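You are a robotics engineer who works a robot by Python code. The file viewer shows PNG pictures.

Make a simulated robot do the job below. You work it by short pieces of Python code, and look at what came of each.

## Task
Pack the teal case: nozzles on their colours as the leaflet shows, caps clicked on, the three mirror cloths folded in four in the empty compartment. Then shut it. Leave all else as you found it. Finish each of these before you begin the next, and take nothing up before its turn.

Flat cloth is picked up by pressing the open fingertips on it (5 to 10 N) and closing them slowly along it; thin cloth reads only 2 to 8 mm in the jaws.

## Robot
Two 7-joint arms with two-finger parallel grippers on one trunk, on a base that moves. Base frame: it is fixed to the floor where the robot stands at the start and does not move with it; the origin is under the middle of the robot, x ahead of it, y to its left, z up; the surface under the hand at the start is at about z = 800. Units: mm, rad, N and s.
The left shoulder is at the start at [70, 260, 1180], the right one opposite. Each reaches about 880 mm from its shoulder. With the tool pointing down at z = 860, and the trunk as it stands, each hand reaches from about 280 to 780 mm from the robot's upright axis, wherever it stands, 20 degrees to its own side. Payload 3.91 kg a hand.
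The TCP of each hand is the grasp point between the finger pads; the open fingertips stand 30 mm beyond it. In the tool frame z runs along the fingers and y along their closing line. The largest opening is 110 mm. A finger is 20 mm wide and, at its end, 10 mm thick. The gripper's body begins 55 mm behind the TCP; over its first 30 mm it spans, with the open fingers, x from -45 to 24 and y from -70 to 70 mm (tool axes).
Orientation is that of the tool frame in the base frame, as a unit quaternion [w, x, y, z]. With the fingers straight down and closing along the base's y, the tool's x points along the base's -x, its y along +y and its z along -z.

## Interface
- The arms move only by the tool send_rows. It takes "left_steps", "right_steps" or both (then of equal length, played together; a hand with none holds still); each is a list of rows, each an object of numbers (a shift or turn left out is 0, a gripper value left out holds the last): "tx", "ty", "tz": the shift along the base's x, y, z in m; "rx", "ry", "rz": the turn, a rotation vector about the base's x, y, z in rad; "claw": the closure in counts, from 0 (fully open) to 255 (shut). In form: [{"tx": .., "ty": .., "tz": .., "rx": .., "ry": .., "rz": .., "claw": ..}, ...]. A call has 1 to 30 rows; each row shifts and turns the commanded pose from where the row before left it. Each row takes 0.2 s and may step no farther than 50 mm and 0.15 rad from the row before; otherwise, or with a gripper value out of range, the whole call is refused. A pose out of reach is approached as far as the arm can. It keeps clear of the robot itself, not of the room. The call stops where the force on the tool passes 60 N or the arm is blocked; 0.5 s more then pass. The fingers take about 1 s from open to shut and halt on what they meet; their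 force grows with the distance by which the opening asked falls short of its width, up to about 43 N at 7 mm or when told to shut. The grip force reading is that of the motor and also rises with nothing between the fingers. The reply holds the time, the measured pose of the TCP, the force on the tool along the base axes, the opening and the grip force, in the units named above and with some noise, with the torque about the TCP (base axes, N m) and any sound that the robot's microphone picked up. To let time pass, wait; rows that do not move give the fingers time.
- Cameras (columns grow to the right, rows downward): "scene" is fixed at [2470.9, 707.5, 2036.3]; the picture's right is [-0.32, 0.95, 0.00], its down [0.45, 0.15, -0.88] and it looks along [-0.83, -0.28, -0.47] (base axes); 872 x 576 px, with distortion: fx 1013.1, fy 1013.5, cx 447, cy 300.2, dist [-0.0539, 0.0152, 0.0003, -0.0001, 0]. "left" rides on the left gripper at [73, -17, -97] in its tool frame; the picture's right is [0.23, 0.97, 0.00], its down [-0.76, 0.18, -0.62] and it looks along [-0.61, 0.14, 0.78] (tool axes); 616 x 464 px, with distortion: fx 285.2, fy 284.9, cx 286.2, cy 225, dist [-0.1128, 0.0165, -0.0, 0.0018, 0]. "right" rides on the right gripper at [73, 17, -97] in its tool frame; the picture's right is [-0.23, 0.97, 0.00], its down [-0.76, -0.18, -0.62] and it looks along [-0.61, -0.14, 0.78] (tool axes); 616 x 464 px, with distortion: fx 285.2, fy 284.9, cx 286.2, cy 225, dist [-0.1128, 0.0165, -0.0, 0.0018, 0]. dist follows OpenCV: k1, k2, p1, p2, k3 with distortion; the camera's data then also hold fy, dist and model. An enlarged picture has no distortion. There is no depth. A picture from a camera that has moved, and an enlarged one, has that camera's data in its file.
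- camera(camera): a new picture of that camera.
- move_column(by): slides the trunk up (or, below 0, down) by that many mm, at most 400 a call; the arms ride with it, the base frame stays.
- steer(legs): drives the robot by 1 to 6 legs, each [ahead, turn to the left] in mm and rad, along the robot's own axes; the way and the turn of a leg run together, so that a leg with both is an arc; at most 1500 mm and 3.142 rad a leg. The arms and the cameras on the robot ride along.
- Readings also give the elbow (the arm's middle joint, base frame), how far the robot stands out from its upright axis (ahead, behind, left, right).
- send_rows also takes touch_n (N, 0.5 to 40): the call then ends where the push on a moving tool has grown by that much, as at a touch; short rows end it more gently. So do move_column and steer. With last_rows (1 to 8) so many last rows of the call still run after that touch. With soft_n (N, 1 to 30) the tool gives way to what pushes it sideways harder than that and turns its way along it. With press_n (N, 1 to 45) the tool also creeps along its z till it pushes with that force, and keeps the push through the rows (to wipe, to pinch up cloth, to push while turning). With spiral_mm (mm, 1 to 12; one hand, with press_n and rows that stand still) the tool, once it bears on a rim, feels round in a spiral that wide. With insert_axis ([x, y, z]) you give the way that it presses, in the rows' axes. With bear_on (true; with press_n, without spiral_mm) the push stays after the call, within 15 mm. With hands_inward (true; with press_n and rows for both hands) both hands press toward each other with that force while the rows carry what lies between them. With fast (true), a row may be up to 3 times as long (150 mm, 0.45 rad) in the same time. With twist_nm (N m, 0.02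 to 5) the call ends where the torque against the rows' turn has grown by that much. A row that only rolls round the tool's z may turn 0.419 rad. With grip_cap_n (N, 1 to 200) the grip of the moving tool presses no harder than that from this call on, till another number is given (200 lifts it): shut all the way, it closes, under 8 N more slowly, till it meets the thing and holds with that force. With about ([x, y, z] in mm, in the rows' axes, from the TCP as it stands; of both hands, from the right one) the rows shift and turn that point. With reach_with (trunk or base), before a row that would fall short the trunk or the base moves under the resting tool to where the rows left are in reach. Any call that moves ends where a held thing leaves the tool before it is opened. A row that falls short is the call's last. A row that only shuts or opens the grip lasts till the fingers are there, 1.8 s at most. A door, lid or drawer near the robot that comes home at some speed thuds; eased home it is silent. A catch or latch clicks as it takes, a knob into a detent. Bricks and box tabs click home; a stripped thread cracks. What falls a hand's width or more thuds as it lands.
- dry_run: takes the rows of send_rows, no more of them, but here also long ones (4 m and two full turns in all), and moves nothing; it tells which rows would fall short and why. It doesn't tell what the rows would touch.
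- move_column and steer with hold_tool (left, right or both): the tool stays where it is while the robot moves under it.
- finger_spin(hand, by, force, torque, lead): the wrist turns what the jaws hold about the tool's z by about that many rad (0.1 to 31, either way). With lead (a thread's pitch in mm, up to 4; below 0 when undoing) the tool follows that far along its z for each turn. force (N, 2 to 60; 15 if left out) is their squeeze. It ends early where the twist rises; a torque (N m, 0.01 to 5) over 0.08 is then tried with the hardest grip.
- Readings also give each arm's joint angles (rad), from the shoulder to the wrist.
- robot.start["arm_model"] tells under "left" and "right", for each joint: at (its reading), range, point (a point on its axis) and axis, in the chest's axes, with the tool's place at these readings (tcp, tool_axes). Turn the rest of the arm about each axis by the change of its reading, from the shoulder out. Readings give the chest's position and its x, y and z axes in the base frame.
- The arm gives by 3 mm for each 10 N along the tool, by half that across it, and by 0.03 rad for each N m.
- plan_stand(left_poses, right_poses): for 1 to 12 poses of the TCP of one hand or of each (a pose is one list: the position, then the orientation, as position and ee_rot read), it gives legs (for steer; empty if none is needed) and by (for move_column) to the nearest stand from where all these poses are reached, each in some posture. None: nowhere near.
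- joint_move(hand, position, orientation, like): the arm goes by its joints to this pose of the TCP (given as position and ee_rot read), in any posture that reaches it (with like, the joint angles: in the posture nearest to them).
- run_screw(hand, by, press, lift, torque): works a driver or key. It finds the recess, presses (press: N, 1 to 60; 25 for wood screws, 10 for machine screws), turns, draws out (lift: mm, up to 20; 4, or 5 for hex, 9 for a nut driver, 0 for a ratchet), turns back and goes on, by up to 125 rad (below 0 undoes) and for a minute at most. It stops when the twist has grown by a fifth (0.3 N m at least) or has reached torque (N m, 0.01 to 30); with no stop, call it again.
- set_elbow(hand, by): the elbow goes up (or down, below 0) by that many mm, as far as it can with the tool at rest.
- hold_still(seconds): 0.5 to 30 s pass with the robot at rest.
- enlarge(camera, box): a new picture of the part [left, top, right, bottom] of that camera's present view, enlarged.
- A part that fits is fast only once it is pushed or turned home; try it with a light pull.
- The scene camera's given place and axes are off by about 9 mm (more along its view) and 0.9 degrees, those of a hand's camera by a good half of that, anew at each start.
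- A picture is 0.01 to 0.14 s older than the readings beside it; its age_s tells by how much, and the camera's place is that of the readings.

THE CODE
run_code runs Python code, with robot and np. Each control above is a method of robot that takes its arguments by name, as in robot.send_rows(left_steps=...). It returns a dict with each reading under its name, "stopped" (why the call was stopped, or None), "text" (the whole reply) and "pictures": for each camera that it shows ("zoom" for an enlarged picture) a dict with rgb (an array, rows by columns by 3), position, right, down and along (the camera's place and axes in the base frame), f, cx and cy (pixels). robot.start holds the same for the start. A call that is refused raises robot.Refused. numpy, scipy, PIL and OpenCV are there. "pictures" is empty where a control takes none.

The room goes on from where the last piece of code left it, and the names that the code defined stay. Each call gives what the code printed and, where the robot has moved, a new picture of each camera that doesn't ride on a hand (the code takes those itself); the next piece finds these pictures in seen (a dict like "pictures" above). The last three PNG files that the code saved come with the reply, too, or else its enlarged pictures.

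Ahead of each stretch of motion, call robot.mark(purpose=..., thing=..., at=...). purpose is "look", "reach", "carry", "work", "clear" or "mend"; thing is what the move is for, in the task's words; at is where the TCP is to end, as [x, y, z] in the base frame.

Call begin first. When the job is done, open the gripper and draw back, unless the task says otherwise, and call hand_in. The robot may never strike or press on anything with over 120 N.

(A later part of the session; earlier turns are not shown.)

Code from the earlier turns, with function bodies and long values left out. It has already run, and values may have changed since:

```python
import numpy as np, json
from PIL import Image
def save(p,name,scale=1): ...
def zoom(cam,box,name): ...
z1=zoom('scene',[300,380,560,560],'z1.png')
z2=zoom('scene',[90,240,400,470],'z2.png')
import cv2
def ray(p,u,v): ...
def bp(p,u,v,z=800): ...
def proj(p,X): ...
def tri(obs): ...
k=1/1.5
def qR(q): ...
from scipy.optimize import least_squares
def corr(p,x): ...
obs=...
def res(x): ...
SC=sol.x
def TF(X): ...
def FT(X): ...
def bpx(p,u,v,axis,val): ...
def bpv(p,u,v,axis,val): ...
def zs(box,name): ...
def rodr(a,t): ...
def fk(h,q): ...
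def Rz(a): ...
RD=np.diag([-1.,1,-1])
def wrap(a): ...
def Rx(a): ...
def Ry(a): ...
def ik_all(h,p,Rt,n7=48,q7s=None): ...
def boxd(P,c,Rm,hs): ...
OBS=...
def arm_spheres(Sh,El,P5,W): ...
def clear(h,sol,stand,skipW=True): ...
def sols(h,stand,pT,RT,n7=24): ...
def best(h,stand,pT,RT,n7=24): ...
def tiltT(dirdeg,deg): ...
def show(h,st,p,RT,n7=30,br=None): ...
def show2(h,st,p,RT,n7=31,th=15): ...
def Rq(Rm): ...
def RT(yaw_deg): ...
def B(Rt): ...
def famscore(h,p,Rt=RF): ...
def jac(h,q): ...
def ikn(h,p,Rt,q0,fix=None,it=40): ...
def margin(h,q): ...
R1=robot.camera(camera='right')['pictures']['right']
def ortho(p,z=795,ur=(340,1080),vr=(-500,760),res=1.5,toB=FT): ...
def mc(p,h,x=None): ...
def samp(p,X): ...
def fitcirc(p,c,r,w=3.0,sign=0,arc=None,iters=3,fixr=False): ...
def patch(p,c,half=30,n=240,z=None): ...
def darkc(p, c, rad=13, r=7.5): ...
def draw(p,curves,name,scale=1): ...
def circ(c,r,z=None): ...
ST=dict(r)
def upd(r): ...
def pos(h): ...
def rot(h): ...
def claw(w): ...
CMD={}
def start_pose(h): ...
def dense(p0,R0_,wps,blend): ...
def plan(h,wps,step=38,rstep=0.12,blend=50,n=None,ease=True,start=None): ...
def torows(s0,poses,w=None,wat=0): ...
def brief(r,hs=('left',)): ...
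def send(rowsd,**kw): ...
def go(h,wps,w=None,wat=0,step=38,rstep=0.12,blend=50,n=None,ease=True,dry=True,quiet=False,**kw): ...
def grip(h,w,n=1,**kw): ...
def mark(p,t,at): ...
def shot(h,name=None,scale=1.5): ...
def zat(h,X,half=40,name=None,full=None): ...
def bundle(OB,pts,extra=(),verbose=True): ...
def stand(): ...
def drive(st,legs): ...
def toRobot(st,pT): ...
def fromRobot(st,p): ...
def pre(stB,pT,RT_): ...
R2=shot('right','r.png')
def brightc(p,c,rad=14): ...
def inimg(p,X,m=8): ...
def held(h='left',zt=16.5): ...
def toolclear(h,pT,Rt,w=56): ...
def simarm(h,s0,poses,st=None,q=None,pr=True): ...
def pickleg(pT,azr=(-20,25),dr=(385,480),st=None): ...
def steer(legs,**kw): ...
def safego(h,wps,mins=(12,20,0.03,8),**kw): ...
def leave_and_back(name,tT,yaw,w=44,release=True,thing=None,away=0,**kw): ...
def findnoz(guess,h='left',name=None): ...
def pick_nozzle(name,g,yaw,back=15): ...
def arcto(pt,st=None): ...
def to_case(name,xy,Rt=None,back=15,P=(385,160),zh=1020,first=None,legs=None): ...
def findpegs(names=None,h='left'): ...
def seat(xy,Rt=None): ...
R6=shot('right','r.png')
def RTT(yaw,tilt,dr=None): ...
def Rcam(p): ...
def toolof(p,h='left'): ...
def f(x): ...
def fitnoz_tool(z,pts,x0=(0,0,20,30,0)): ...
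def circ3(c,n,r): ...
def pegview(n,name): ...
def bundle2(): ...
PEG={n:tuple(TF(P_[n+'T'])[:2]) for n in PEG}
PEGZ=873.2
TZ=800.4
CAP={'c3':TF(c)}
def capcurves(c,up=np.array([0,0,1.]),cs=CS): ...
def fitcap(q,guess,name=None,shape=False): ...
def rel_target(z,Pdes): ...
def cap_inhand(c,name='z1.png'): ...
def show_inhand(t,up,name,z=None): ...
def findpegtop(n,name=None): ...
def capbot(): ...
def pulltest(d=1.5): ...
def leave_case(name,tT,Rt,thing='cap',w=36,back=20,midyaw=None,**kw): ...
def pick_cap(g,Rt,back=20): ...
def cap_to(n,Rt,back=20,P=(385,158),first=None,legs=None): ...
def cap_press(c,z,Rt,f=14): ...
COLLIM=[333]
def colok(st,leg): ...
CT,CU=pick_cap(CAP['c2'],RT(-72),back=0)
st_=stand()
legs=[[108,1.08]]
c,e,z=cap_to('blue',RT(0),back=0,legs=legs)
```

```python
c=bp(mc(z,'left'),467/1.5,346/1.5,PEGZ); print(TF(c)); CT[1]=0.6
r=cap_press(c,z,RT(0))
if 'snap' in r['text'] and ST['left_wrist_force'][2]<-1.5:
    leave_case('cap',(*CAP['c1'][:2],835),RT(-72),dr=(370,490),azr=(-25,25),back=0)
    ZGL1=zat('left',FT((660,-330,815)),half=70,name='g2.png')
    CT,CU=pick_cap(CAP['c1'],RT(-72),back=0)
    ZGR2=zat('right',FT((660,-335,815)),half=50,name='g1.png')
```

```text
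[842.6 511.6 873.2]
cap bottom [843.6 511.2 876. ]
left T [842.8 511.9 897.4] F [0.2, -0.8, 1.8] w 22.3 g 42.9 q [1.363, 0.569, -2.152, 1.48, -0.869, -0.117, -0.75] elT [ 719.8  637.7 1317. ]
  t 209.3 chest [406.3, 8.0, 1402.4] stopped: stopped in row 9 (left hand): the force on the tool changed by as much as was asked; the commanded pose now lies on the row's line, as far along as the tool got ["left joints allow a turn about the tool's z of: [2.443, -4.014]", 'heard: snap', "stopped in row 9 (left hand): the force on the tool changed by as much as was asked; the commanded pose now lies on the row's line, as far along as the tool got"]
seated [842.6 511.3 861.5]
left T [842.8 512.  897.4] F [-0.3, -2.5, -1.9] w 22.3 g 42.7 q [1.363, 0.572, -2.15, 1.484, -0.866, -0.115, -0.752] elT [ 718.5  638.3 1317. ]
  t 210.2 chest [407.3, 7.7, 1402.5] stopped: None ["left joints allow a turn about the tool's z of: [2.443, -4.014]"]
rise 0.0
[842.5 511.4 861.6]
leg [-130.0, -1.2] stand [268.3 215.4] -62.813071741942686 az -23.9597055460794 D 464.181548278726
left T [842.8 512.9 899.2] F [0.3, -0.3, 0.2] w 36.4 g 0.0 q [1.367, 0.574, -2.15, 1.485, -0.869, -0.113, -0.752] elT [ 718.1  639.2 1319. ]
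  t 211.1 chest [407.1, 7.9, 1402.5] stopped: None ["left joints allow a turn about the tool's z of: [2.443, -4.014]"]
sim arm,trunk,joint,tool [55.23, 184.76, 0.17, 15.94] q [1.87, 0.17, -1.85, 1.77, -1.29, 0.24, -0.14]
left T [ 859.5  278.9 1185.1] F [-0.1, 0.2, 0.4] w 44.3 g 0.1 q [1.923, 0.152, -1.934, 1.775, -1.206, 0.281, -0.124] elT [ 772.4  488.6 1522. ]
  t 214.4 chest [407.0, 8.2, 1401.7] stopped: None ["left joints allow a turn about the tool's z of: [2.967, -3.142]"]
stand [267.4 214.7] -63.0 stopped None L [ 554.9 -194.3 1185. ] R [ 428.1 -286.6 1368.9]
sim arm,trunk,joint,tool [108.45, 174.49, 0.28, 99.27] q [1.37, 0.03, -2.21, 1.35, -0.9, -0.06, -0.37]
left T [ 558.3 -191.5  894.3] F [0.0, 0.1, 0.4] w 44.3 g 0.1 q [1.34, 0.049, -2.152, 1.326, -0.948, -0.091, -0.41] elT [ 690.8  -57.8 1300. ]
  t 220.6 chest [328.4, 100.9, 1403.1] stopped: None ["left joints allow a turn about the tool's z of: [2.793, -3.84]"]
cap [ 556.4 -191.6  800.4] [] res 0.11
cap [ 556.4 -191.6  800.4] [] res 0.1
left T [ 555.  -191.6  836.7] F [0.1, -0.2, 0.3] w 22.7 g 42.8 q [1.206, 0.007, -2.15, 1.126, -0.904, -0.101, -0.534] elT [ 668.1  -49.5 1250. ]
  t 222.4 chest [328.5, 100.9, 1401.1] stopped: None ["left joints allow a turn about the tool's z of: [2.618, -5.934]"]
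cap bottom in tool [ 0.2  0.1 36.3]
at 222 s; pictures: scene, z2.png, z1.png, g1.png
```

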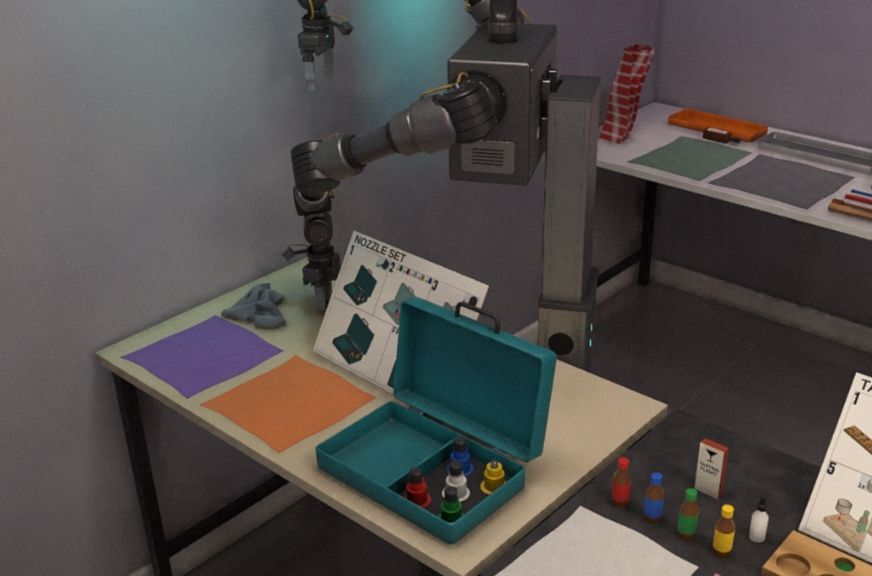

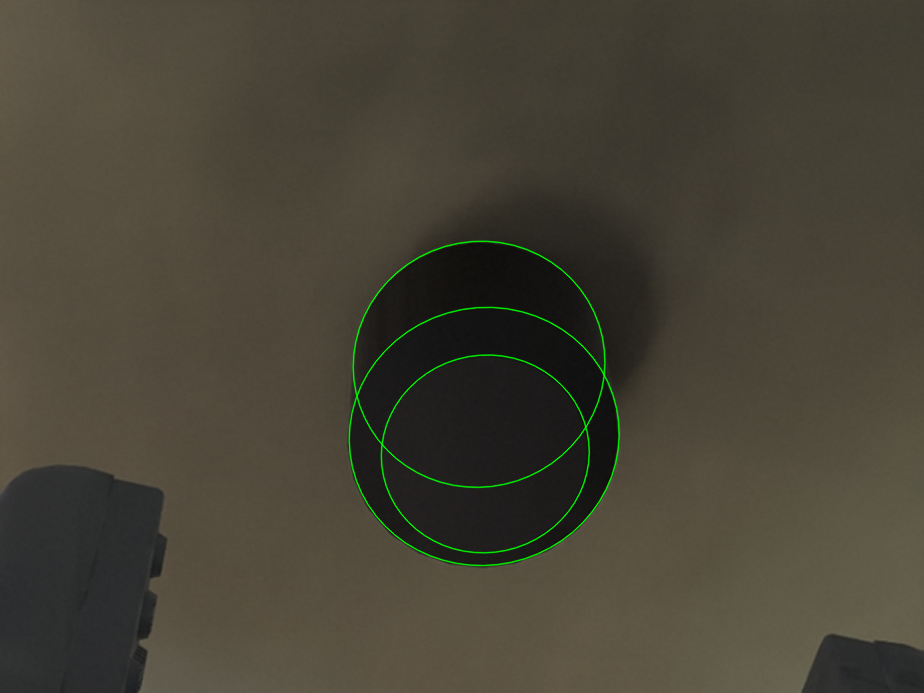

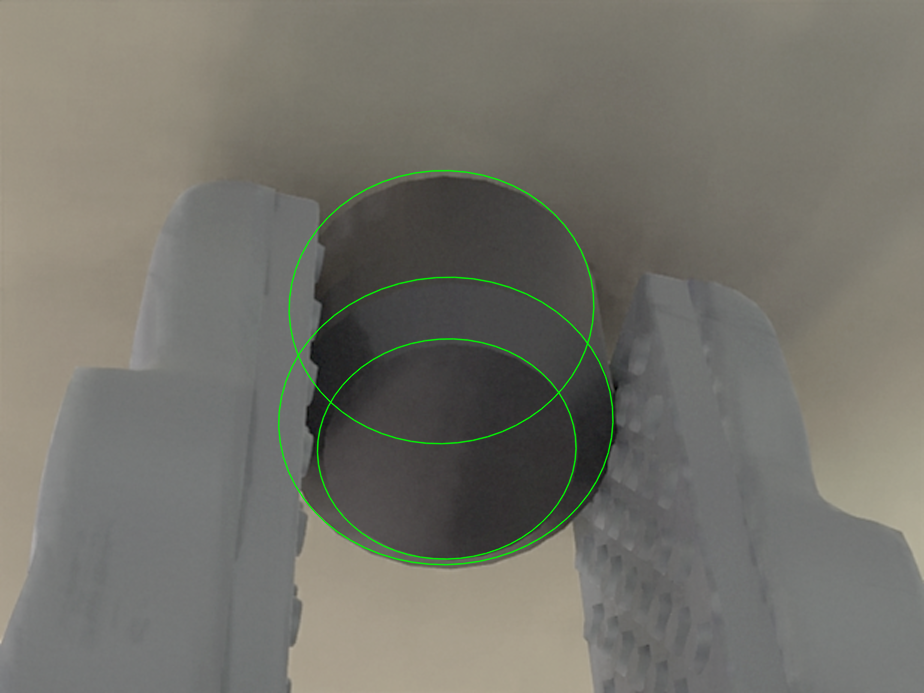

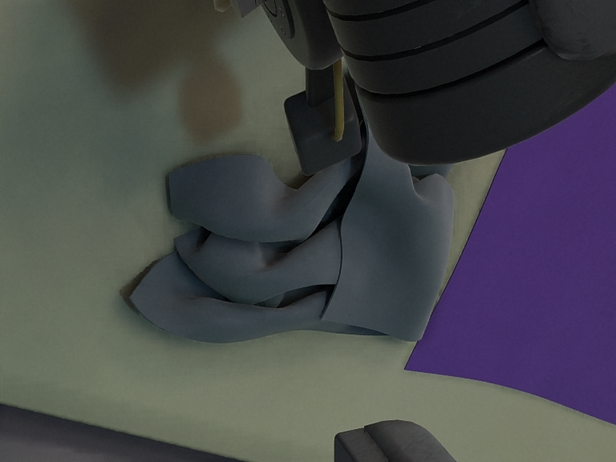

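```python
CT=np.array([-0.2,0.55,36.1]); legs=[[130,1.16]]; print(drive(stand(),legs))
c,e,z=cap_to('yellow',RT(0),back=0,legs=legs)
```

```text
[ 374.9  153.7    0.1 1401.1]
legs [[130, 1.16]] -> [374.9 153.7] 3.4453126522321265
sim arm,trunk,joint,tool [95.38, 164.04, 0.14, 99.49] q [2.01, 0.82, -2.14, 1.64, -1.31, 0.27, -0.86]
left T [ 879.   -75.6 1190. ] F [-0.2, -0.1, 0.1] w 22.7 g 42.9 q [2.025, 0.815, -2.176, 1.639, -1.286, 0.291, -0.866] elT [ 878.3  158.5 1508. ]
  t 226.1 chest [328.5, 100.8, 1401.9] stopped: None ["left joints allow a turn about the tool's z of: [2.269, -3.84]"]
stand [375.6 150.7] 1.8 stopped None L [ 898.5  578.4 1190.4] R [ 898.    82.4 1368.3]
sim arm,trunk,joint,tool [83.49, 244.8, 0.2, 19.27] q [1.53, 0.86, -2.26, 1.59, -0.86, -0.04, -0.88]
left T [841.9 597.1 951.5] F [0.2, 0.0, 0.0] w 22.7 g 42.6 q [1.456, 0.89, -2.112, 1.578, -0.941, -0.08, -0.922] elT [ 683.8  698.8 1358. ]
  t 231.6 chest [404.5, 2.8, 1403.0] stopped: None ["left joints allow a turn about the tool's z of: [2.094, -4.014]"]
peg yellow [841.7 596.6 873.2] off [-0.2  0.4] 0.2
at 232 s; pictures: scene, z1.png, z2.png
```

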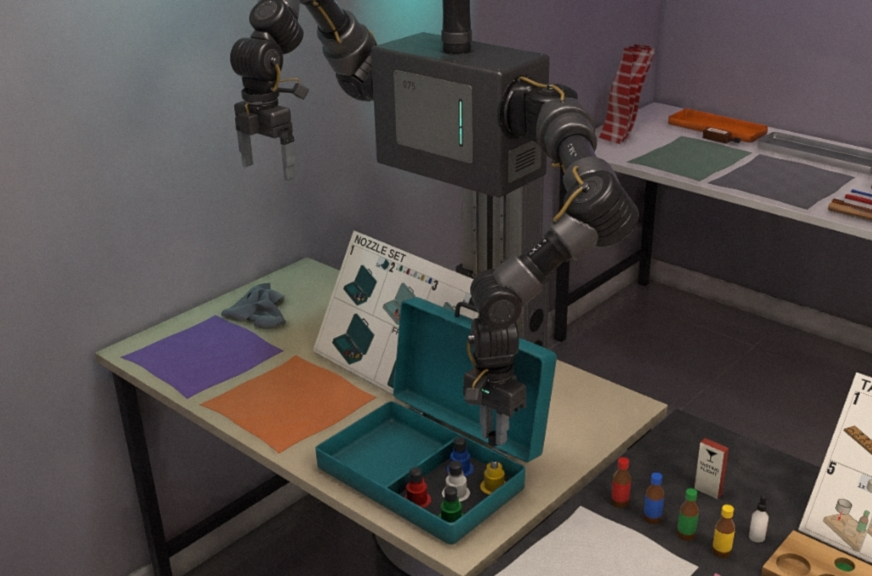

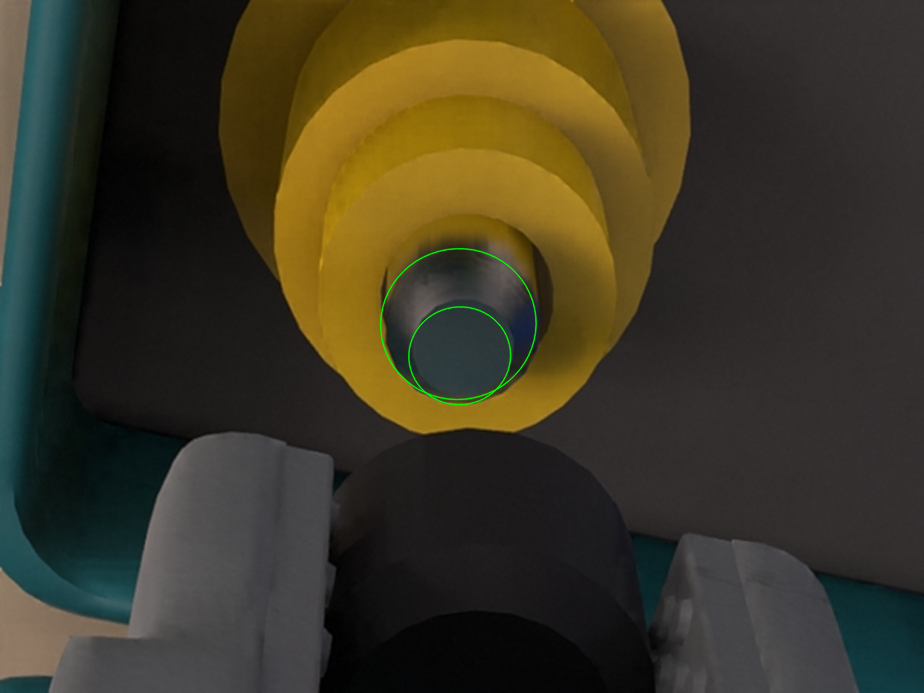

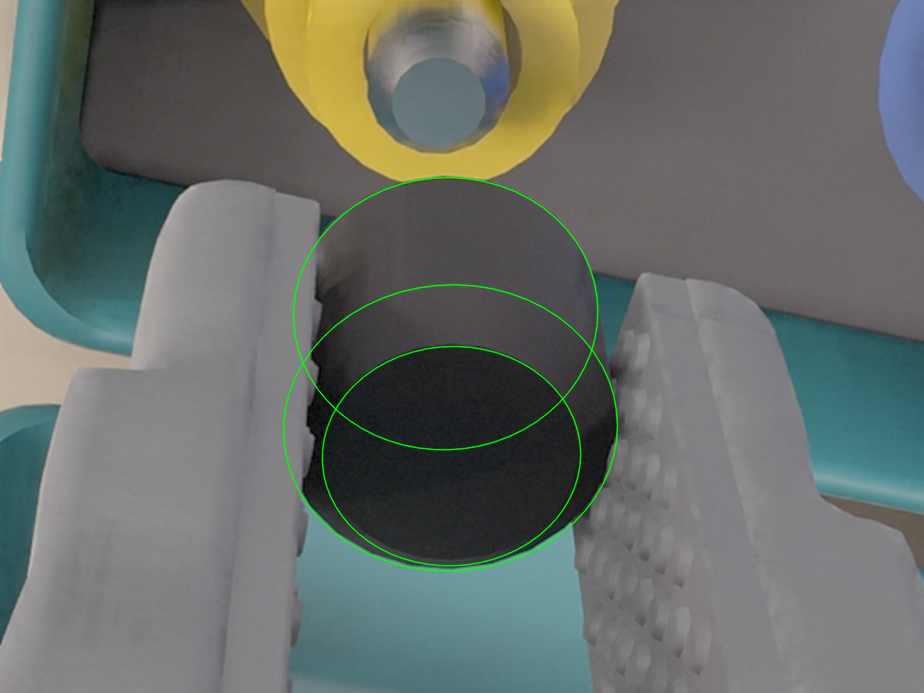

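```python
c=bp(mc(z,'left'),460/1.5,350/1.5,PEGZ); print(TF(c))
r=cap_press(c,z,RT(0))
R8=shot('right'); Sx=corr(robot.camera(camera='scene')['pictures']['scene'],SC)
def grid(im,ur,vr,res,step=50):
    im=im.copy()
    for u in np.arange(np.ceil(ur[0]/step)*step,ur[1],step):
        y=int(round((ur[1]-u)/res)); cv2.line(im,(0,y),(8,y),(255,255,0),1); cv2.putText(im,str(int(u)),(10,y+4),0,0.4,(255,255,0),1)
        for v in np.arange(np.ceil(vr[0]/step)*step,vr[1],step): cv2.circle(im,(int(round((vr[1]-v)/res)),y),1,(255,255,255),-1)
    for v in np.arange(np.ceil(vr[0]/step)*step,vr[1],step):
        x=int(round((vr[1]-v)/res)); cv2.putText(im,str(int(v)),(x-14,12),0,0.4,(255,255,0),1)
    return im
def og(p,h,name,ur,vr,res=0.8,z=None,gam=1.0):
    q=mc(p,h) if h else p; im=ortho(q,TZ+1 if z is None else z,ur,vr,res)
    if gam!=1: im=(255*(im/255.)**gam).astype(np.uint8)
    im=grid(im,ur,vr,res)
    if name: Image.fromarray(im).save(name)
    return im
a=og(R2,'right',None,(660,1080),(-490,680),1.0); b=og(R6,'right',None,(340,1080),(-490,680),1.0)
Image.fromarray(np.vstack([a,b])).save('o.png')
```

```text
[842.2 596.6 873.2]
cap bottom [842.6 596.4 875.9]
left T [842.3 596.8 897.8] F [0.8, 0.9, 1.5] w 22.3 g 43.1 q [1.33, 0.831, -2.108, 1.443, -0.841, -0.079, -0.977] elT [ 692.3  682.8 1322. ]
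  t 235.0 chest [404.1, 2.9, 1402.8] stopped: stopped in row 9 (left hand): the force on the tool changed by as much as was asked; the commanded pose now lies on the row's line, as far along as the tool got ["left joints allow a turn about the tool's z of: [2.094, -4.189]", 'heard: snap', "stopped in row 9 (left hand): the force on the tool changed by as much as was asked; the commanded pose now lies on the row's line, as far along as the tool got"]
seated [842.2 596.3 861.7]
left T [842.2 596.9 897.8] F [-0.3, -2.2, -1.8] w 22.3 g 43.0 q [1.33, 0.834, -2.108, 1.447, -0.84, -0.08, -0.977] elT [ 691.9  683.7 1322. ]
  t 235.9 chest [405.1, 2.5, 1403.0] stopped: None ["left joints allow a turn about the tool's z of: [2.094, -4.189]"]
rise 0.0
[842.2 596.3 861.7]
at 236 s; pictures: scene, o.png
```

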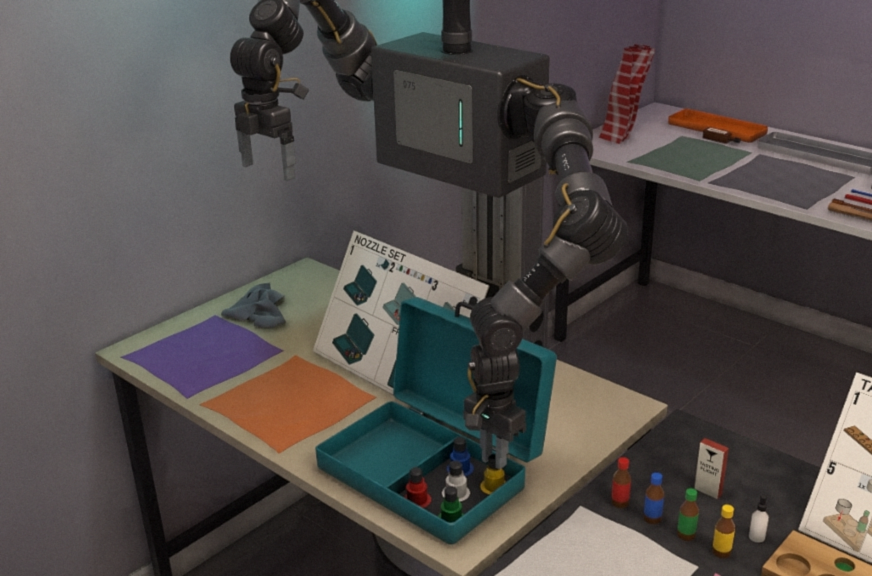

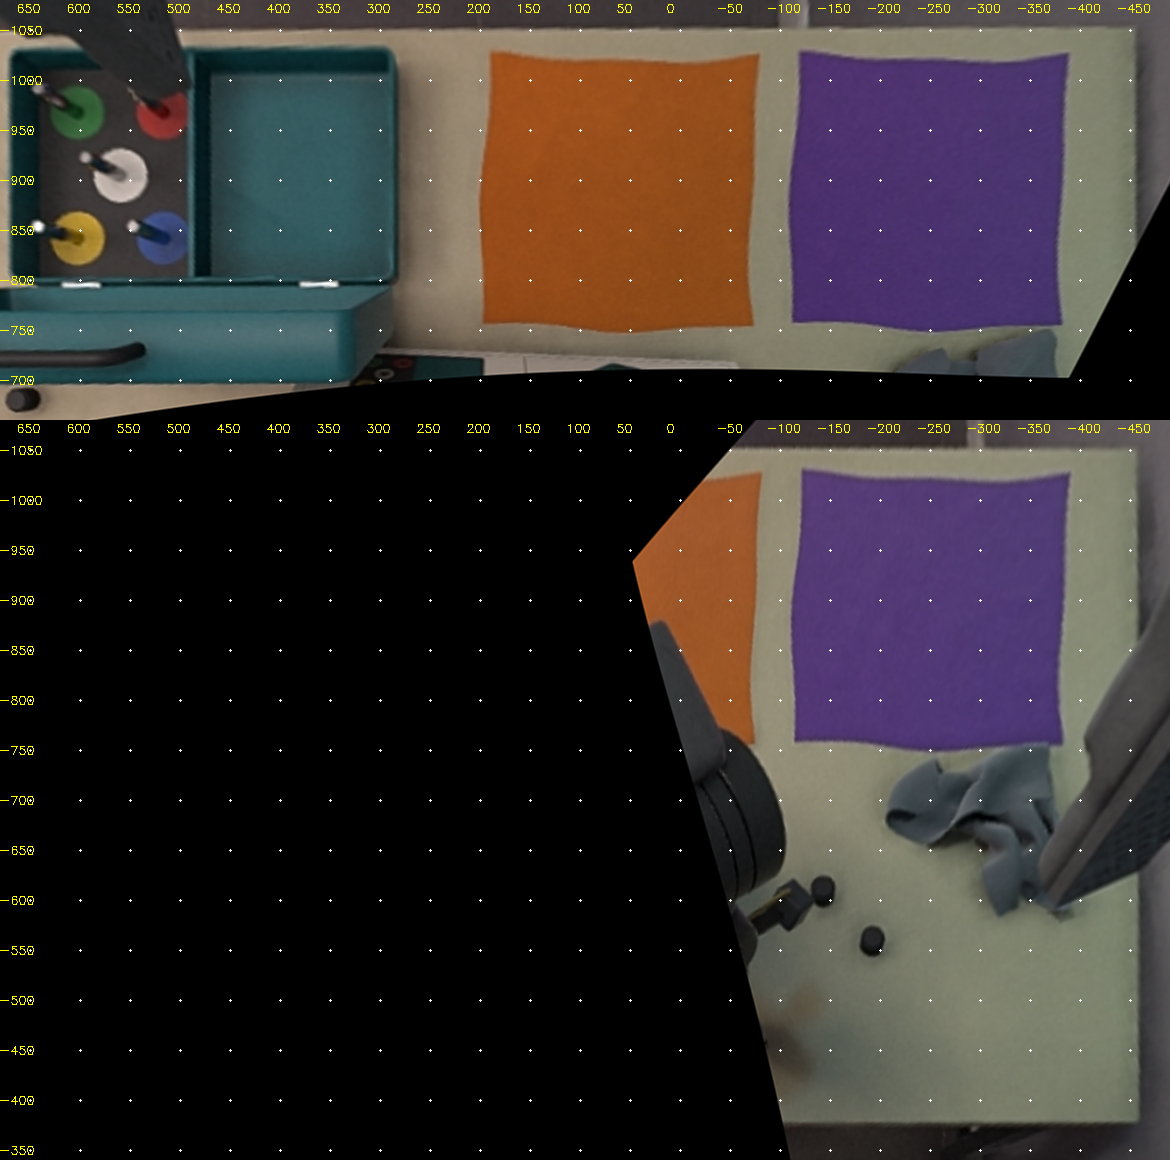

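```python
print('wall', [TF(bp(mc(R6,'right'),u*k,v*k,zz)) for u,v,zz in ((250,108,0),(250,116,80),(400,140,80))])
print('leaf foot',TF(bp(mc(R1,'right'),313*k,210*k,TZ)), TF(bp(mc(R2,'right'),229*k,3*k,TZ)),TF(bp(mc(R2,'right'),490*k,30*k,TZ)))
OBS['wall']=(np.array([500,-570,1000.]),np.eye(3),np.array([2000,100,1500.]))
def simpath(h,st,q,start,wps,**kw):
    s0,poses=plan(h,[(FT(w[0]),None if w[1] is None else B(w[1])) for w in wps],start=(FT(start[0]),B(start[1])),**kw); return simarm(h,s0,poses,st,q)
qL=np.array(ST['left_joint angles']); qR_=np.array(ST['right_joint angles'])
for zc in (1250,1320):
  for hd in (-5,-9):
    stC=np.array([394,150,np.radians(hd),zc]); print('---',zc,hd)
    a=simpath('left',stC,qL,((842,596,898),RT(0)),[((900,560,1000),None),((980,172,1000),RT(-90)),((1005,172,830),None)])
    a=simpath('left',stC,a,((1005,172,830),RT(-90)),[((890,172,960),None),((780,172,835),None)])
    a=simpath('left',stC,a,((780,172,835),RT(-90)),[((800,120,930),None),((824,58,830),RT(0))])
    a=simpath('left',stC,a,((824,58,830),RT(0)),[((880,100,1020),None),((900,378,1020),None),((850,378,850),None)])
    p0=fromRobot(stC,(520,-84,zc-33))
    b=simpath('right',stC,qR_,(p0,Rz(stC[2])@RD),[((980,-55,1000),RT(-90)),((1005,-55,830),None)])
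    b=simpath('right',stC,b,((1005,-55,830),RT(-90)),[((890,-55,960),None),((780,-55,835),None)])
    b=simpath('right',stC,b,((780,-55,835),RT(-90)),[((890,-140,900),None),((890,-140,830),None),((890,150,830),None)])
```

```text
wall [array([-234.4, -484.5,    0. ]), array([-206.9, -489.4,   80. ]), array([ 258.3, -486.1,   80. ])]
leaf foot [732.5 -46.2 800.4] [715.7 -56.5 800.4] [733.9 289.2 800.4]
--- 1250 -5
sim arm,trunk,joint,tool [62.52, 172.32, 0.14, 22.14] q [1.51, -0.06, -2.23, 0.97, -0.97, 0.3, -1.91]
sim arm,trunk,joint,tool [52.12, 176.15, 0.32, 19.64] q [1.51, 0.05, -2.09, 1.92, -1.09, -0.23, -1.22]
sim arm,trunk,joint,tool [54.03, 157.28, 0.21, 29.99] q [1.38, -0.17, -1.89, 1.41, -1.25, -0.13, 0.1]
sim arm,trunk,joint,tool [43.0, 160.31, 0.14, 11.22] q [1.52, 0.66, -2.04, 1.99, -1.12, -0.23, -0.2]
sim arm,trunk,joint,tool [137.64, 141.8, -2.21, 241.38] q [1.57, 0.04, -2.41, 1.04, -0.8, 0.39, -5.22]
sim arm,trunk,joint,tool [140.88, 187.04, -2.18, 25.6] q [1.64, 0.28, -2.33, 2.04, -0.86, -0.25, -4.73]
sim arm,trunk,joint,tool [118.79, 157.66, -2.12, 42.39] q [1.55, -0.24, -2.21, 1.28, -0.96, 0.15, -4.8]
--- 1250 -9
sim arm,trunk,joint,tool [62.93, 183.23, 0.14, 22.14] q [1.54, 0.05, -2.24, 1.12, -0.94, 0.25, -1.83]
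sim arm,trunk,joint,tool [58.37, 186.21, 0.36, 19.64] q [1.53, 0.1, -2.13, 1.99, -1.06, -0.26, -1.16]
sim arm,trunk,joint,tool [67.86, 165.02, 0.25, 29.99] q [1.41, -0.1, -1.93, 1.5, -1.22, -0.13, 0.19]
sim arm,trunk,joint,tool [44.1, 167.95, 0.14, 11.22] q [1.54, 0.75, -2.08, 2.05, -1.1, -0.26, -0.17]
sim arm,trunk,joint,tool [130.06, 141.48, -2.3, 241.38] q [1.53, -0.07, -2.4, 0.88, -0.85, 0.46, -5.3]
sim arm,trunk,joint,tool [139.84, 177.09, -2.26, 25.6] q [1.61, 0.24, -2.26, 1.97, -0.92, -0.21, -4.79]
sim arm,trunk,joint,tool [114.43, 149.5, -2.18, 42.39] q [1.52, -0.32, -2.17, 1.16, -1.01, 0.17, -4.89]
--- 1320 -5
sim arm,trunk,joint,tool [63.67, 157.12, 0.23, 22.14] q [1.34, -0.14, -2.28, 0.71, -0.93, 0.32, -2.02]
sim arm,trunk,joint,tool [51.7, 164.76, 0.32, 19.64] q [1.33, 0.06, -2.11, 1.75, -1.06, -0.33, -1.38]
sim arm,trunk,joint,tool [46.61, 141.92, 0.22, 29.99] q [1.19, -0.18, -1.86, 1.2, -1.24, -0.27, -0.09]
sim arm,trunk,joint,tool [45.62, 146.53, 0.14, 11.22] q [1.34, 0.64, -2.01, 1.82, -1.05, -0.32, -0.34]
sim arm,trunk,joint,tool [169.73, 141.97, -2.33, 241.38] q [1.39, -0.02, -2.4, 0.78, -0.81, 0.4, -5.33]
sim arm,trunk,joint,tool [142.96, 178.69, -2.3, 25.6] q [1.44, 0.3, -2.29, 1.87, -0.87, -0.33, -4.88]
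sim arm,trunk,joint,tool [121.33, 147.6, -2.23, 42.39] q [1.35, -0.26, -2.2, 1.06, -0.97, 0.08, -4.96]
--- 1320 -9
sim arm,trunk,joint,tool [64.04, 170.92, 0.21, 22.14] q [1.36, 0.0, -2.2, 0.87, -0.94, 0.21, -1.98]
sim arm,trunk,joint,tool [55.58, 176.9, 0.32, 19.64] q [1.32, 0.13, -2.1, 1.81, -1.08, -0.37, -1.33]
sim arm,trunk,joint,tool [56.1, 149.75, 0.23, 29.99] q [1.2, -0.09, -1.85, 1.3, -1.24, -0.29, -0.02]
sim arm,trunk,joint,tool [46.74, 154.36, 0.14, 11.22] q [1.33, 0.73, -2.03, 1.89, -1.03, -0.35, -0.31]
sim arm,trunk,joint,tool [146.8, 141.65, -2.49, 241.38] q [1.3, -0.17, -2.41, 0.47, -0.9, 0.51, -5.5]
sim arm,trunk,joint,tool [140.0, 163.38, -2.51, 25.6] q [1.32, 0.31, -2.05, 1.78, -1.07, -0.35, -4.99]
sim arm,trunk,joint,tool [107.42, 134.61, -2.38, 42.39] q [1.26, -0.33, -2.03, 0.87, -1.11, -0.01, -5.18]
at 236 s; pictures: none, as the robot has not moved
```

```python
OBS['leaf']=(np.array([649,158,933.]),Rz(np.radians(-1.9))@Ry(np.radians(-28.5)),np.array([4,210,153.]))
def go2(wl,wr,w=None,wat=0,step=38,rstep=0.12,blend=50,ease=True,n=None,sim=True,**kw):
    W={'left':wl,'right':wr}
    if n is None: n=max(len(plan(h,W[h],step,rstep,blend,None,ease)[1]) for h in W)
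    rows={}; PL={}
    for h in W:
        s0,poses=plan(h,W[h],step,rstep,blend,n,ease); PL[h]=poses
        if sim and simarm(h,s0,poses) is None: raise RuntimeError('ik')
        rows[h]=torows(s0,poses,w[h] if isinstance(w,dict) else w,wat)
    if n<=30:
        t=robot.dry_run(left_steps=rows['left'],right_steps=rows['right'])['text']
        if 'every row is in reach' not in t: raise RuntimeError(t)
    r=send(rows,**kw)
    for h in W: CMD[h]=PL[h][-1][:2]
    brief(r,('left','right')); return r
legC=[18,-0.15]; sB=drive(stand(),[legC]); print(sB,np.degrees(sB[2]))
pl,Rl=pre(sB,(975,170,1140),RT(90)); pr_,Rr=pre(sB,(975,-55,1140),RT(90)); print(TF(pl),TF(pr_))
mark('clear','cap',pos('left')); grip('left',36)
here=TF(pos('left')); mark('reach','orange mirror cloth',FT((1000,168,835)))
go2([(FT(here+[4,0,70]),None),(FT((910,540,1080)),B(RT(25))),(pl,Rl)],[(pr_,Rr)],blend=[30,80],w=36,step=42)
steer([legC])
r=upd(robot.move_column(by=-125)); CMD.clear(); brief(r,('left','right'))
L20=shot('left','l.png'); R20=shot('right','r.png'); zsn=zs([385,425,530,521],'z2.png')
```

```text
[ 393.7  150.6   -0.1 1403. ] -6.877124679208625
[ 947.6  257.5 1140. ] [ 981.2   35.  1140. ]
left T [841.7 597.5 899.4] F [0.0, -0.1, 0.0] w 35.6 g 0.1 q [1.332, 0.836, -2.108, 1.449, -0.843, -0.079, -0.977] elT [ 690.6  684.3 1323. ]
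  t 236.7 chest [404.4, 2.8, 1403.0] stopped: None ["left joints allow a turn about the tool's z of: [2.094, -4.189]"]
sim arm,trunk,joint,tool [59.49, 187.91, 0.14, 14.77] q [1.73, 0.13, -1.88, 1.36, -1.33, 0.21, 1.35]
sim arm,trunk,joint,tool [291.3, 141.62, -0.04, 307.25] q [1.94, 0.09, -2.38, 1.4, -0.85, 0.48, -1.92]
left T [ 948.2  257.5 1139.6] F [0.1, 0.1, 0.2] w 35.6 g 0.0 q [1.768, 0.126, -1.948, 1.384, -1.258, 0.257, 1.384] elT [ 810.6  443.6 1466. ]
right T [ 982.    35.4 1139.8] F [0.3, 0.0, 0.0] w 35.6 g 0.0 q [1.88, 0.136, -2.231, 1.363, -1.019, 0.422, -2.019] elT [ 819.4 -121.9 1499. ]
  t 241.0 chest [404.8, 2.6, 1402.4] stopped: None ["left joints allow a turn about the tool's z of: [4.712, -1.571]", "right joints allow a turn about the tool's z of: [5.236, -1.047]"]
stand [392.7 150.4] -6.9 stopped None L [ 974.4  169.3 1139.9] R [ 974.9  -55.3 1140.2]
left T [ 974.5  169.6 1015.5] F [0.1, -0.1, -0.3] w 35.6 g 0.0 q [1.768, 0.126, -1.946, 1.386, -1.26, 0.255, 1.384] elT [ 867.   374.5 1341. ]
right T [ 975.3  -55.1 1016.1] F [0.3, -0.1, -0.1] w 35.6 g 0.1 q [1.88, 0.134, -2.231, 1.363, -1.019, 0.422, -2.012] elT [ 791.  -185.9 1375. ]
  t 244.7 chest [420.3, -4.5, 1277.8] stopped: None []
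at 245 s; pictures: scene, l.png, r.png, z2.png
```

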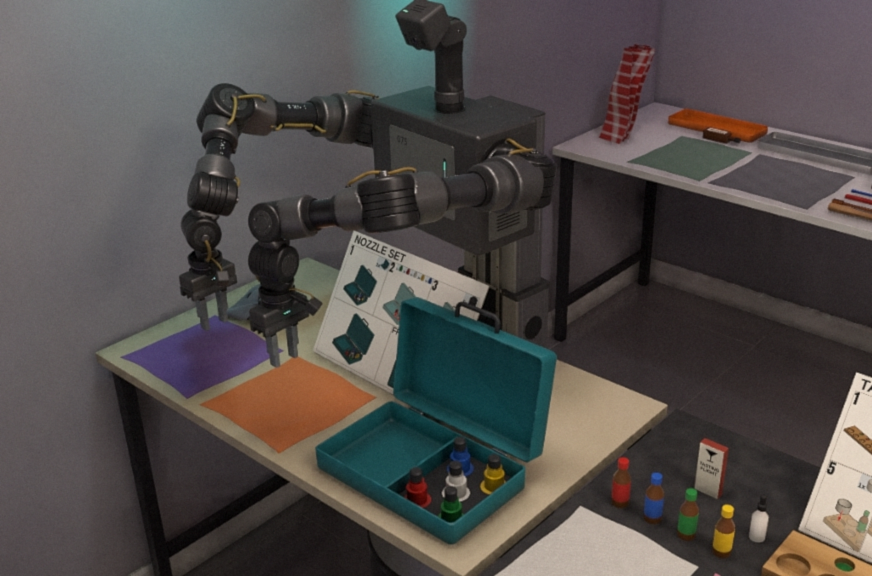

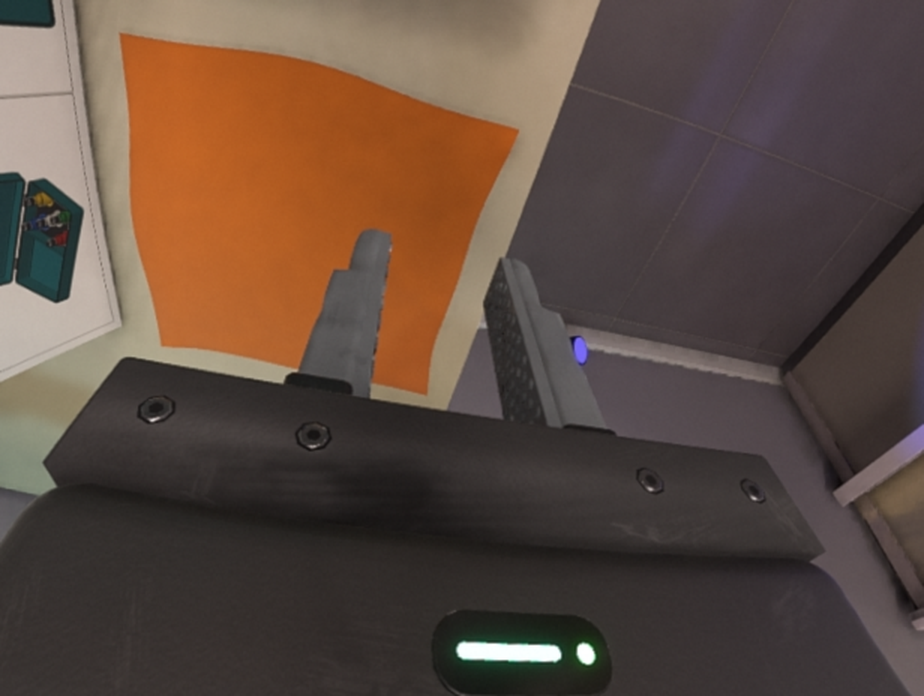

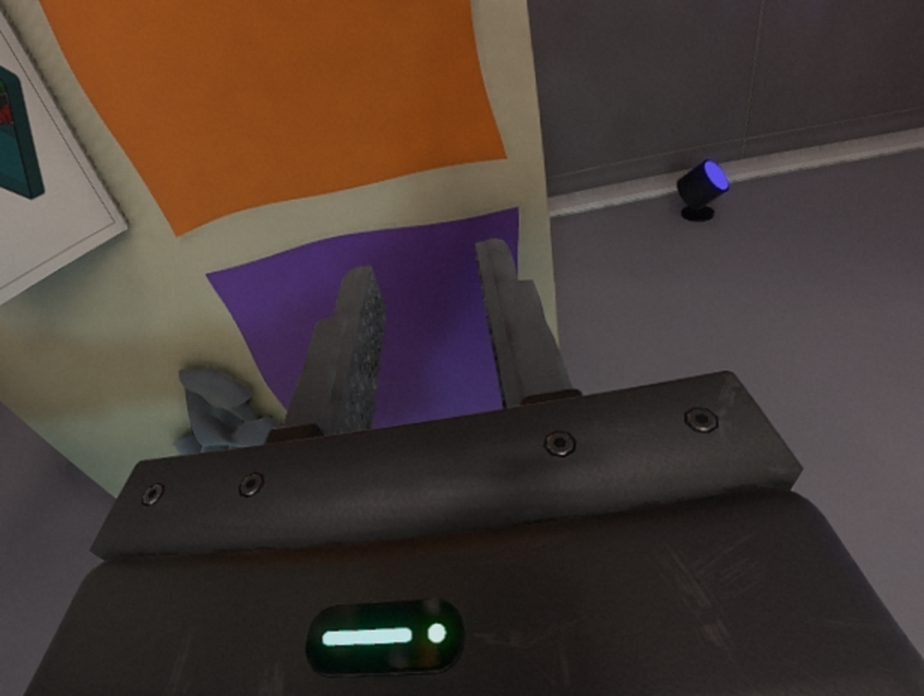

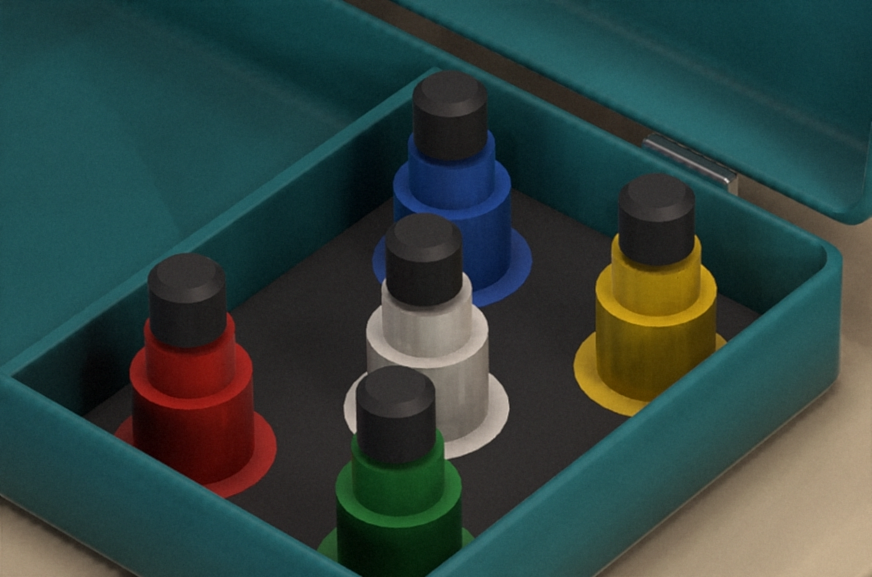

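```python
for n,(p,h,u,v) in dict(farL=(L20,'left',518,129),nearL=(L20,'left',120,33),nearR=(L20,'left',161,346),farR=(L20,'left',428,394),farR2=(R20,'right',507,157),nearR2=(R20,'right',176,236),pfar=(R20,'right',518,208),pnear=(R20,'right',206,273)).items(): print(n,TF(bp(mc(p,h),u*k,v*k,TZ+1)))
zf2=zoom('right',[200,130,380,265],'z1.png'); P,Rm=pos('right'),rot('right'); w=ST['right_grip_width']/2
print(Rm.T@(zf2['position']-P))
cur=[np.array([P+Rm@np.array(a) for a in ([10,s*w,0],[10,s*w,30],[-10,s*w,30],[-10,s*w,0])]) for s in (-1,1)]
draw(mc(zf2,'right'),cur,'z1.png',1.5)
a=og(L20,'left',None,(700,1080),(-130,260),0.6); b=og(R20,'right',None,(700,1080),(-330,60),0.6); Image.fromarray(np.hstack([a,b])).save('o.png')
```

```text
farL [1030.5  189.4  801.4]
nearL [760.  195.7 801.4]
nearR [756.3 -74.6 801.4]
farR [1029.9  -77.4  801.4]
farR2 [1028.3  -79.7  801.4]
nearR2 [756.4 -73.3 801.4]
pfar [1031.3 -120.3  801.4]
pnear [ 762.7 -111.8  801.4]
[ 73.   17.6 -97.4]
at 245 s; pictures: z1.png, o.png
```

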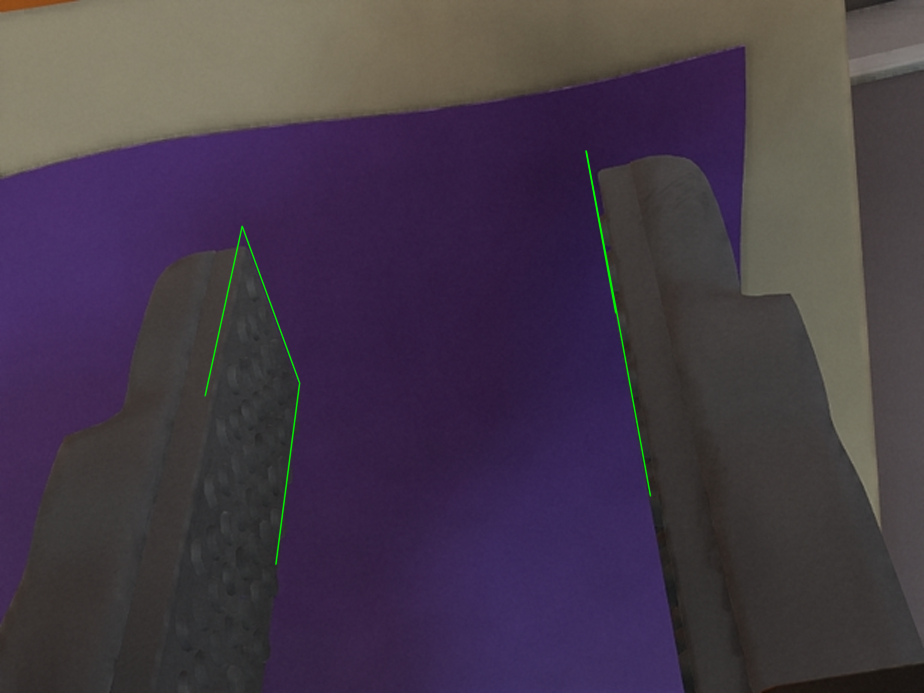

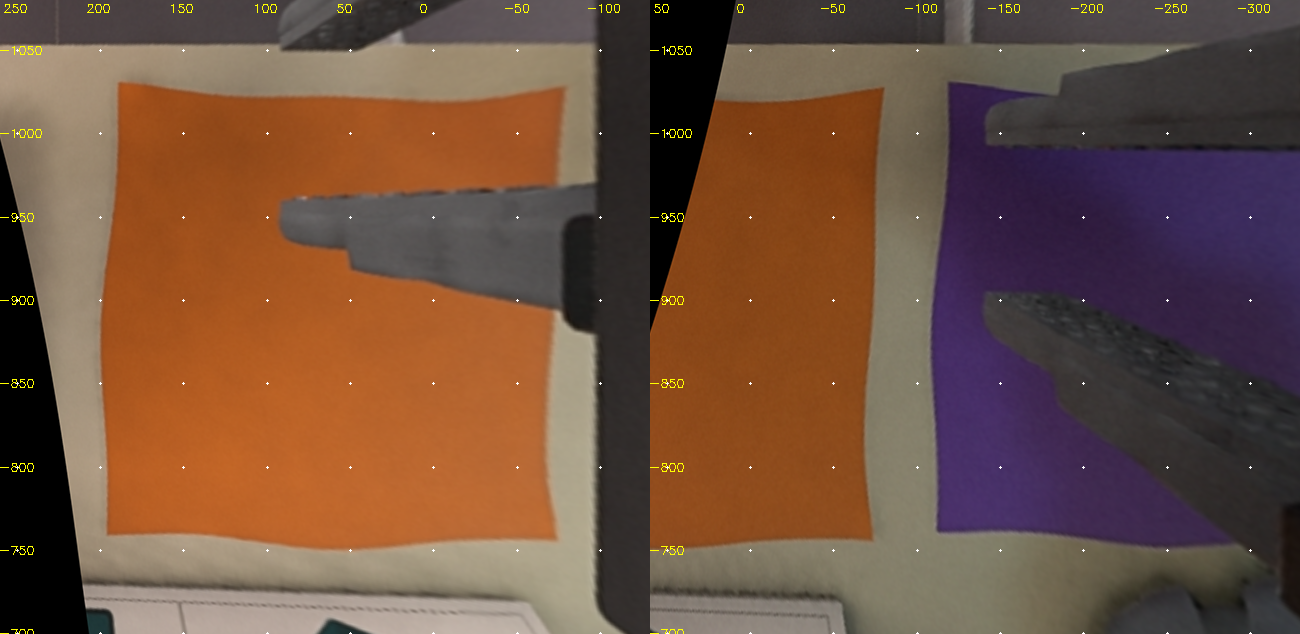

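```python
GL=np.array([1003.0,167]); GR=np.array([998.5,-55])
go2([(FT((*GL,880)),None),(FT((*GL,835.5)),B(RT(90)))],[(FT((*GR,880)),None),(FT((*GR,835.5)),B(RT(90)))],step=36)
mark('work','orange mirror cloth',FT((*GL,831)))
def pinch(hs,ws=(30,24,18,12,0,0,0),f=6,pre_=4,shift=None):
    rows=[{} for _ in range(pre_)]+[dict(claw=claw(w)) for w in ws]
    R_={}
    for h in hs:
        rr=[dict(x) for x in rows]
        if shift is not None:
            d=FT((*shift[h],0))/1000; m=sum(1 for w in ws if w>0)+1
            for x in rr[pre_:pre_+m]: x['tx']=float(d[0]/m); x['ty']=float(d[1]/m)
        R_[h+'_steps']=rr
    r=upd(robot.send_rows(**R_,press_n=f)); CMD.clear(); brief(r,hs); return r
r=pinch(('left','right'))
zl=zoom('left',[200,90,400,240],'z1.png'); zr=zoom('right',[200,100,400,250],'z2.png'); zsn=zs([185,335,385,467],'z3.png')
```

```text
sim arm,trunk,joint,tool [79.48, 172.92, 0.23, 177.43] q [1.44, -0.02, -2.14, 0.93, -1.03, 0.21, 1.17]
sim arm,trunk,joint,tool [149.82, 176.97, 0.18, 231.3] q [1.5, -0.01, -2.38, 0.93, -0.84, 0.39, -2.14]
left T [1003.3  167.2  834.1] F [0.1, -0.3, 0.4] w 35.6 g 0.1 q [1.431, -0.019, -2.119, 0.922, -1.042, 0.201, 1.154] elT [ 858.5  322.7 1209. ]
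right T [998.3 -54.9 834.4] F [0.4, 0.2, 0.1] w 35.6 g 0.0 q [1.45, 0.012, -2.224, 0.862, -0.977, 0.311, -2.281] elT [ 804.3 -140.8 1214. ]
  t 246.6 chest [421.0, -4.6, 1277.6] stopped: None ["left joints allow a turn about the tool's z of: [4.363, -2.443]", "right joints allow a turn about the tool's z of: [6.283, -0.873]"]
left T [1002.5  166.9  831.7] F [0.2, -0.2, 5.7] w 2.5 g 11.2 q [1.422, -0.024, -2.121, 0.909, -1.04, 0.197, 1.152] elT [ 857.  321. 1206.]
right T [998.3 -54.5 831.5] F [-0.2, 0.9, 6.0] w 2.9 g 10.2 q [1.442, 0.012, -2.224, 0.853, -0.965, 0.309, -2.281] elT [ 804.3 -140.8 1211. ]
  t 254.8 chest [419.4, -3.8, 1277.6] stopped: None ["left joints allow a turn about the tool's z of: [4.363, -2.443]", "right joints allow a turn about the tool's z of: [6.283, -0.873]"]
at 255 s; pictures: scene, z1.png, z2.png, z3.png
```

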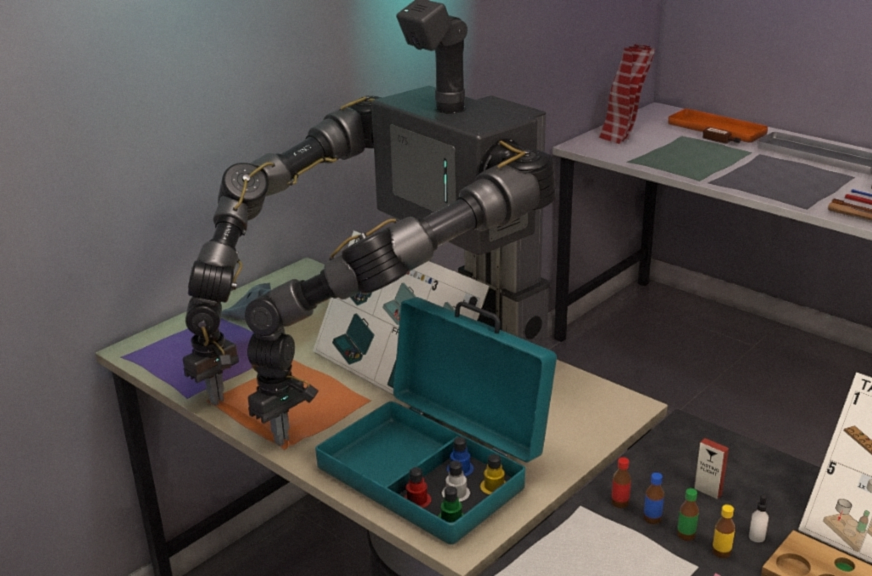

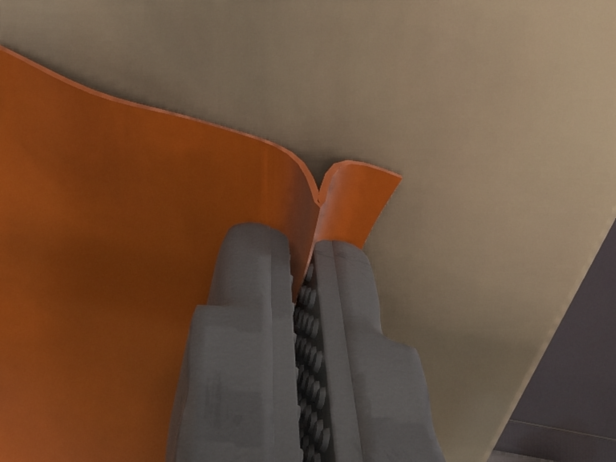

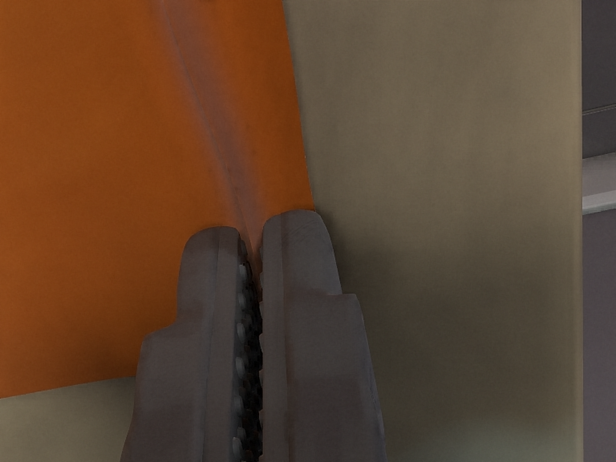

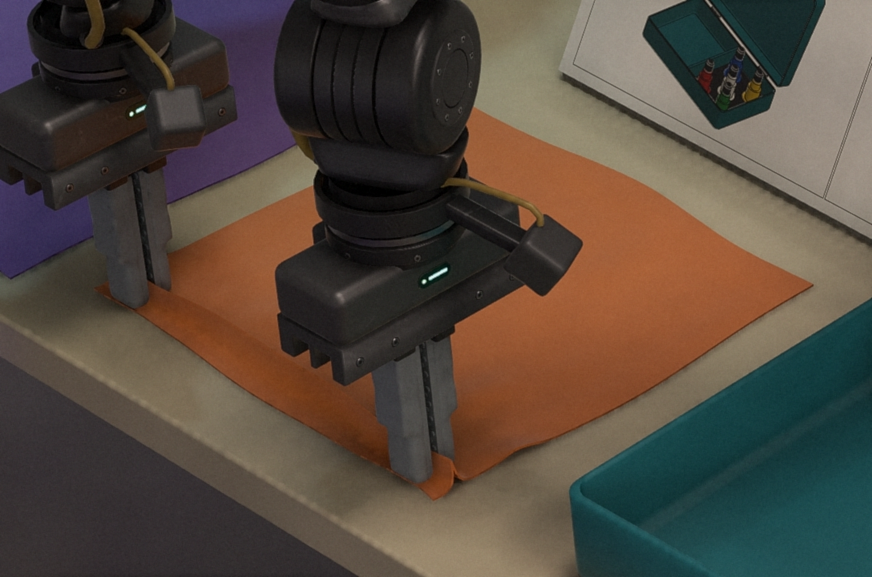

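```python
# recalibrate the scene camera with the better known points
obs3=[(z1,(392,297),FT((*PEG['red'],PEGZ))),(z1,(503,359),FT((*PEG['green'],PEGZ))),(z1,(517,277),FT((*PEG['white'],PEGZ))),(z1,(532,201),FT((*PEG['blue'],PEGZ))),(z1,(642,256),FT((*PEG['yellow'],PEGZ))),
 (z2,(523,532),FT((1030.5,189.4,801.4))),(z2,(767,393),FT((759,195.7,801.4))),(z2,(566,288),FT((756.3,-74,801.4))),(z2,(324,411),FT((1029,-78.5,801.4))),(z2,(294,396),FT((1031,-120.3,801.4))),(z2,(536,277),FT((760,-112,801.4))),(z2,(125,293),FT((1028,-390,801.4))),(z2,(364,188),FT((756,-382,801.4)))]
def res2(x):
    r=[]
    for p,uv,X in obs+obs3: r+=list((proj(corr(p,x),X)[0]-uv)/p['f']*2200/1.5)
    return np.r_[r,x[3:]/12]
sol=least_squares(res2,SC,x_scale=[.01]*3+[5]*3,loss='soft_l1'); SC=sol.x; print(SC[:3]*57.3,SC[3:],res2(SC))
def zs(box,name=None):
    z=robot.enlarge(camera='scene',box=box)['pictures']['zoom']
    if name: save(z,name)
    return corr(z,SC)
zsn=zs([185,335,385,467]); print('nearL',TF(bp(zsn,813,286,TZ+1)))
```

```text
[-0.8 -0.2  0.9] [ -0.1 -12.8  -1.6] [ 1.8 -0.   0.9  0.1  0.4 -0.4 -0.8 -0.4  0.1  0.9 -0.3 -0.1  0.1  0.1  0.1 -0.2 -0.5 -0.1  0.3  0.  -1.  -0.4 -0.8  0.7  0.4  0.5  0.  -0.2 -0.5  0.2  0.4
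 -0.3 -0.1  0.  -0.  -1.1 -0.1]
nearL [775.  198.4 801.4]
at 255 s; pictures: 398_zoom.png
```

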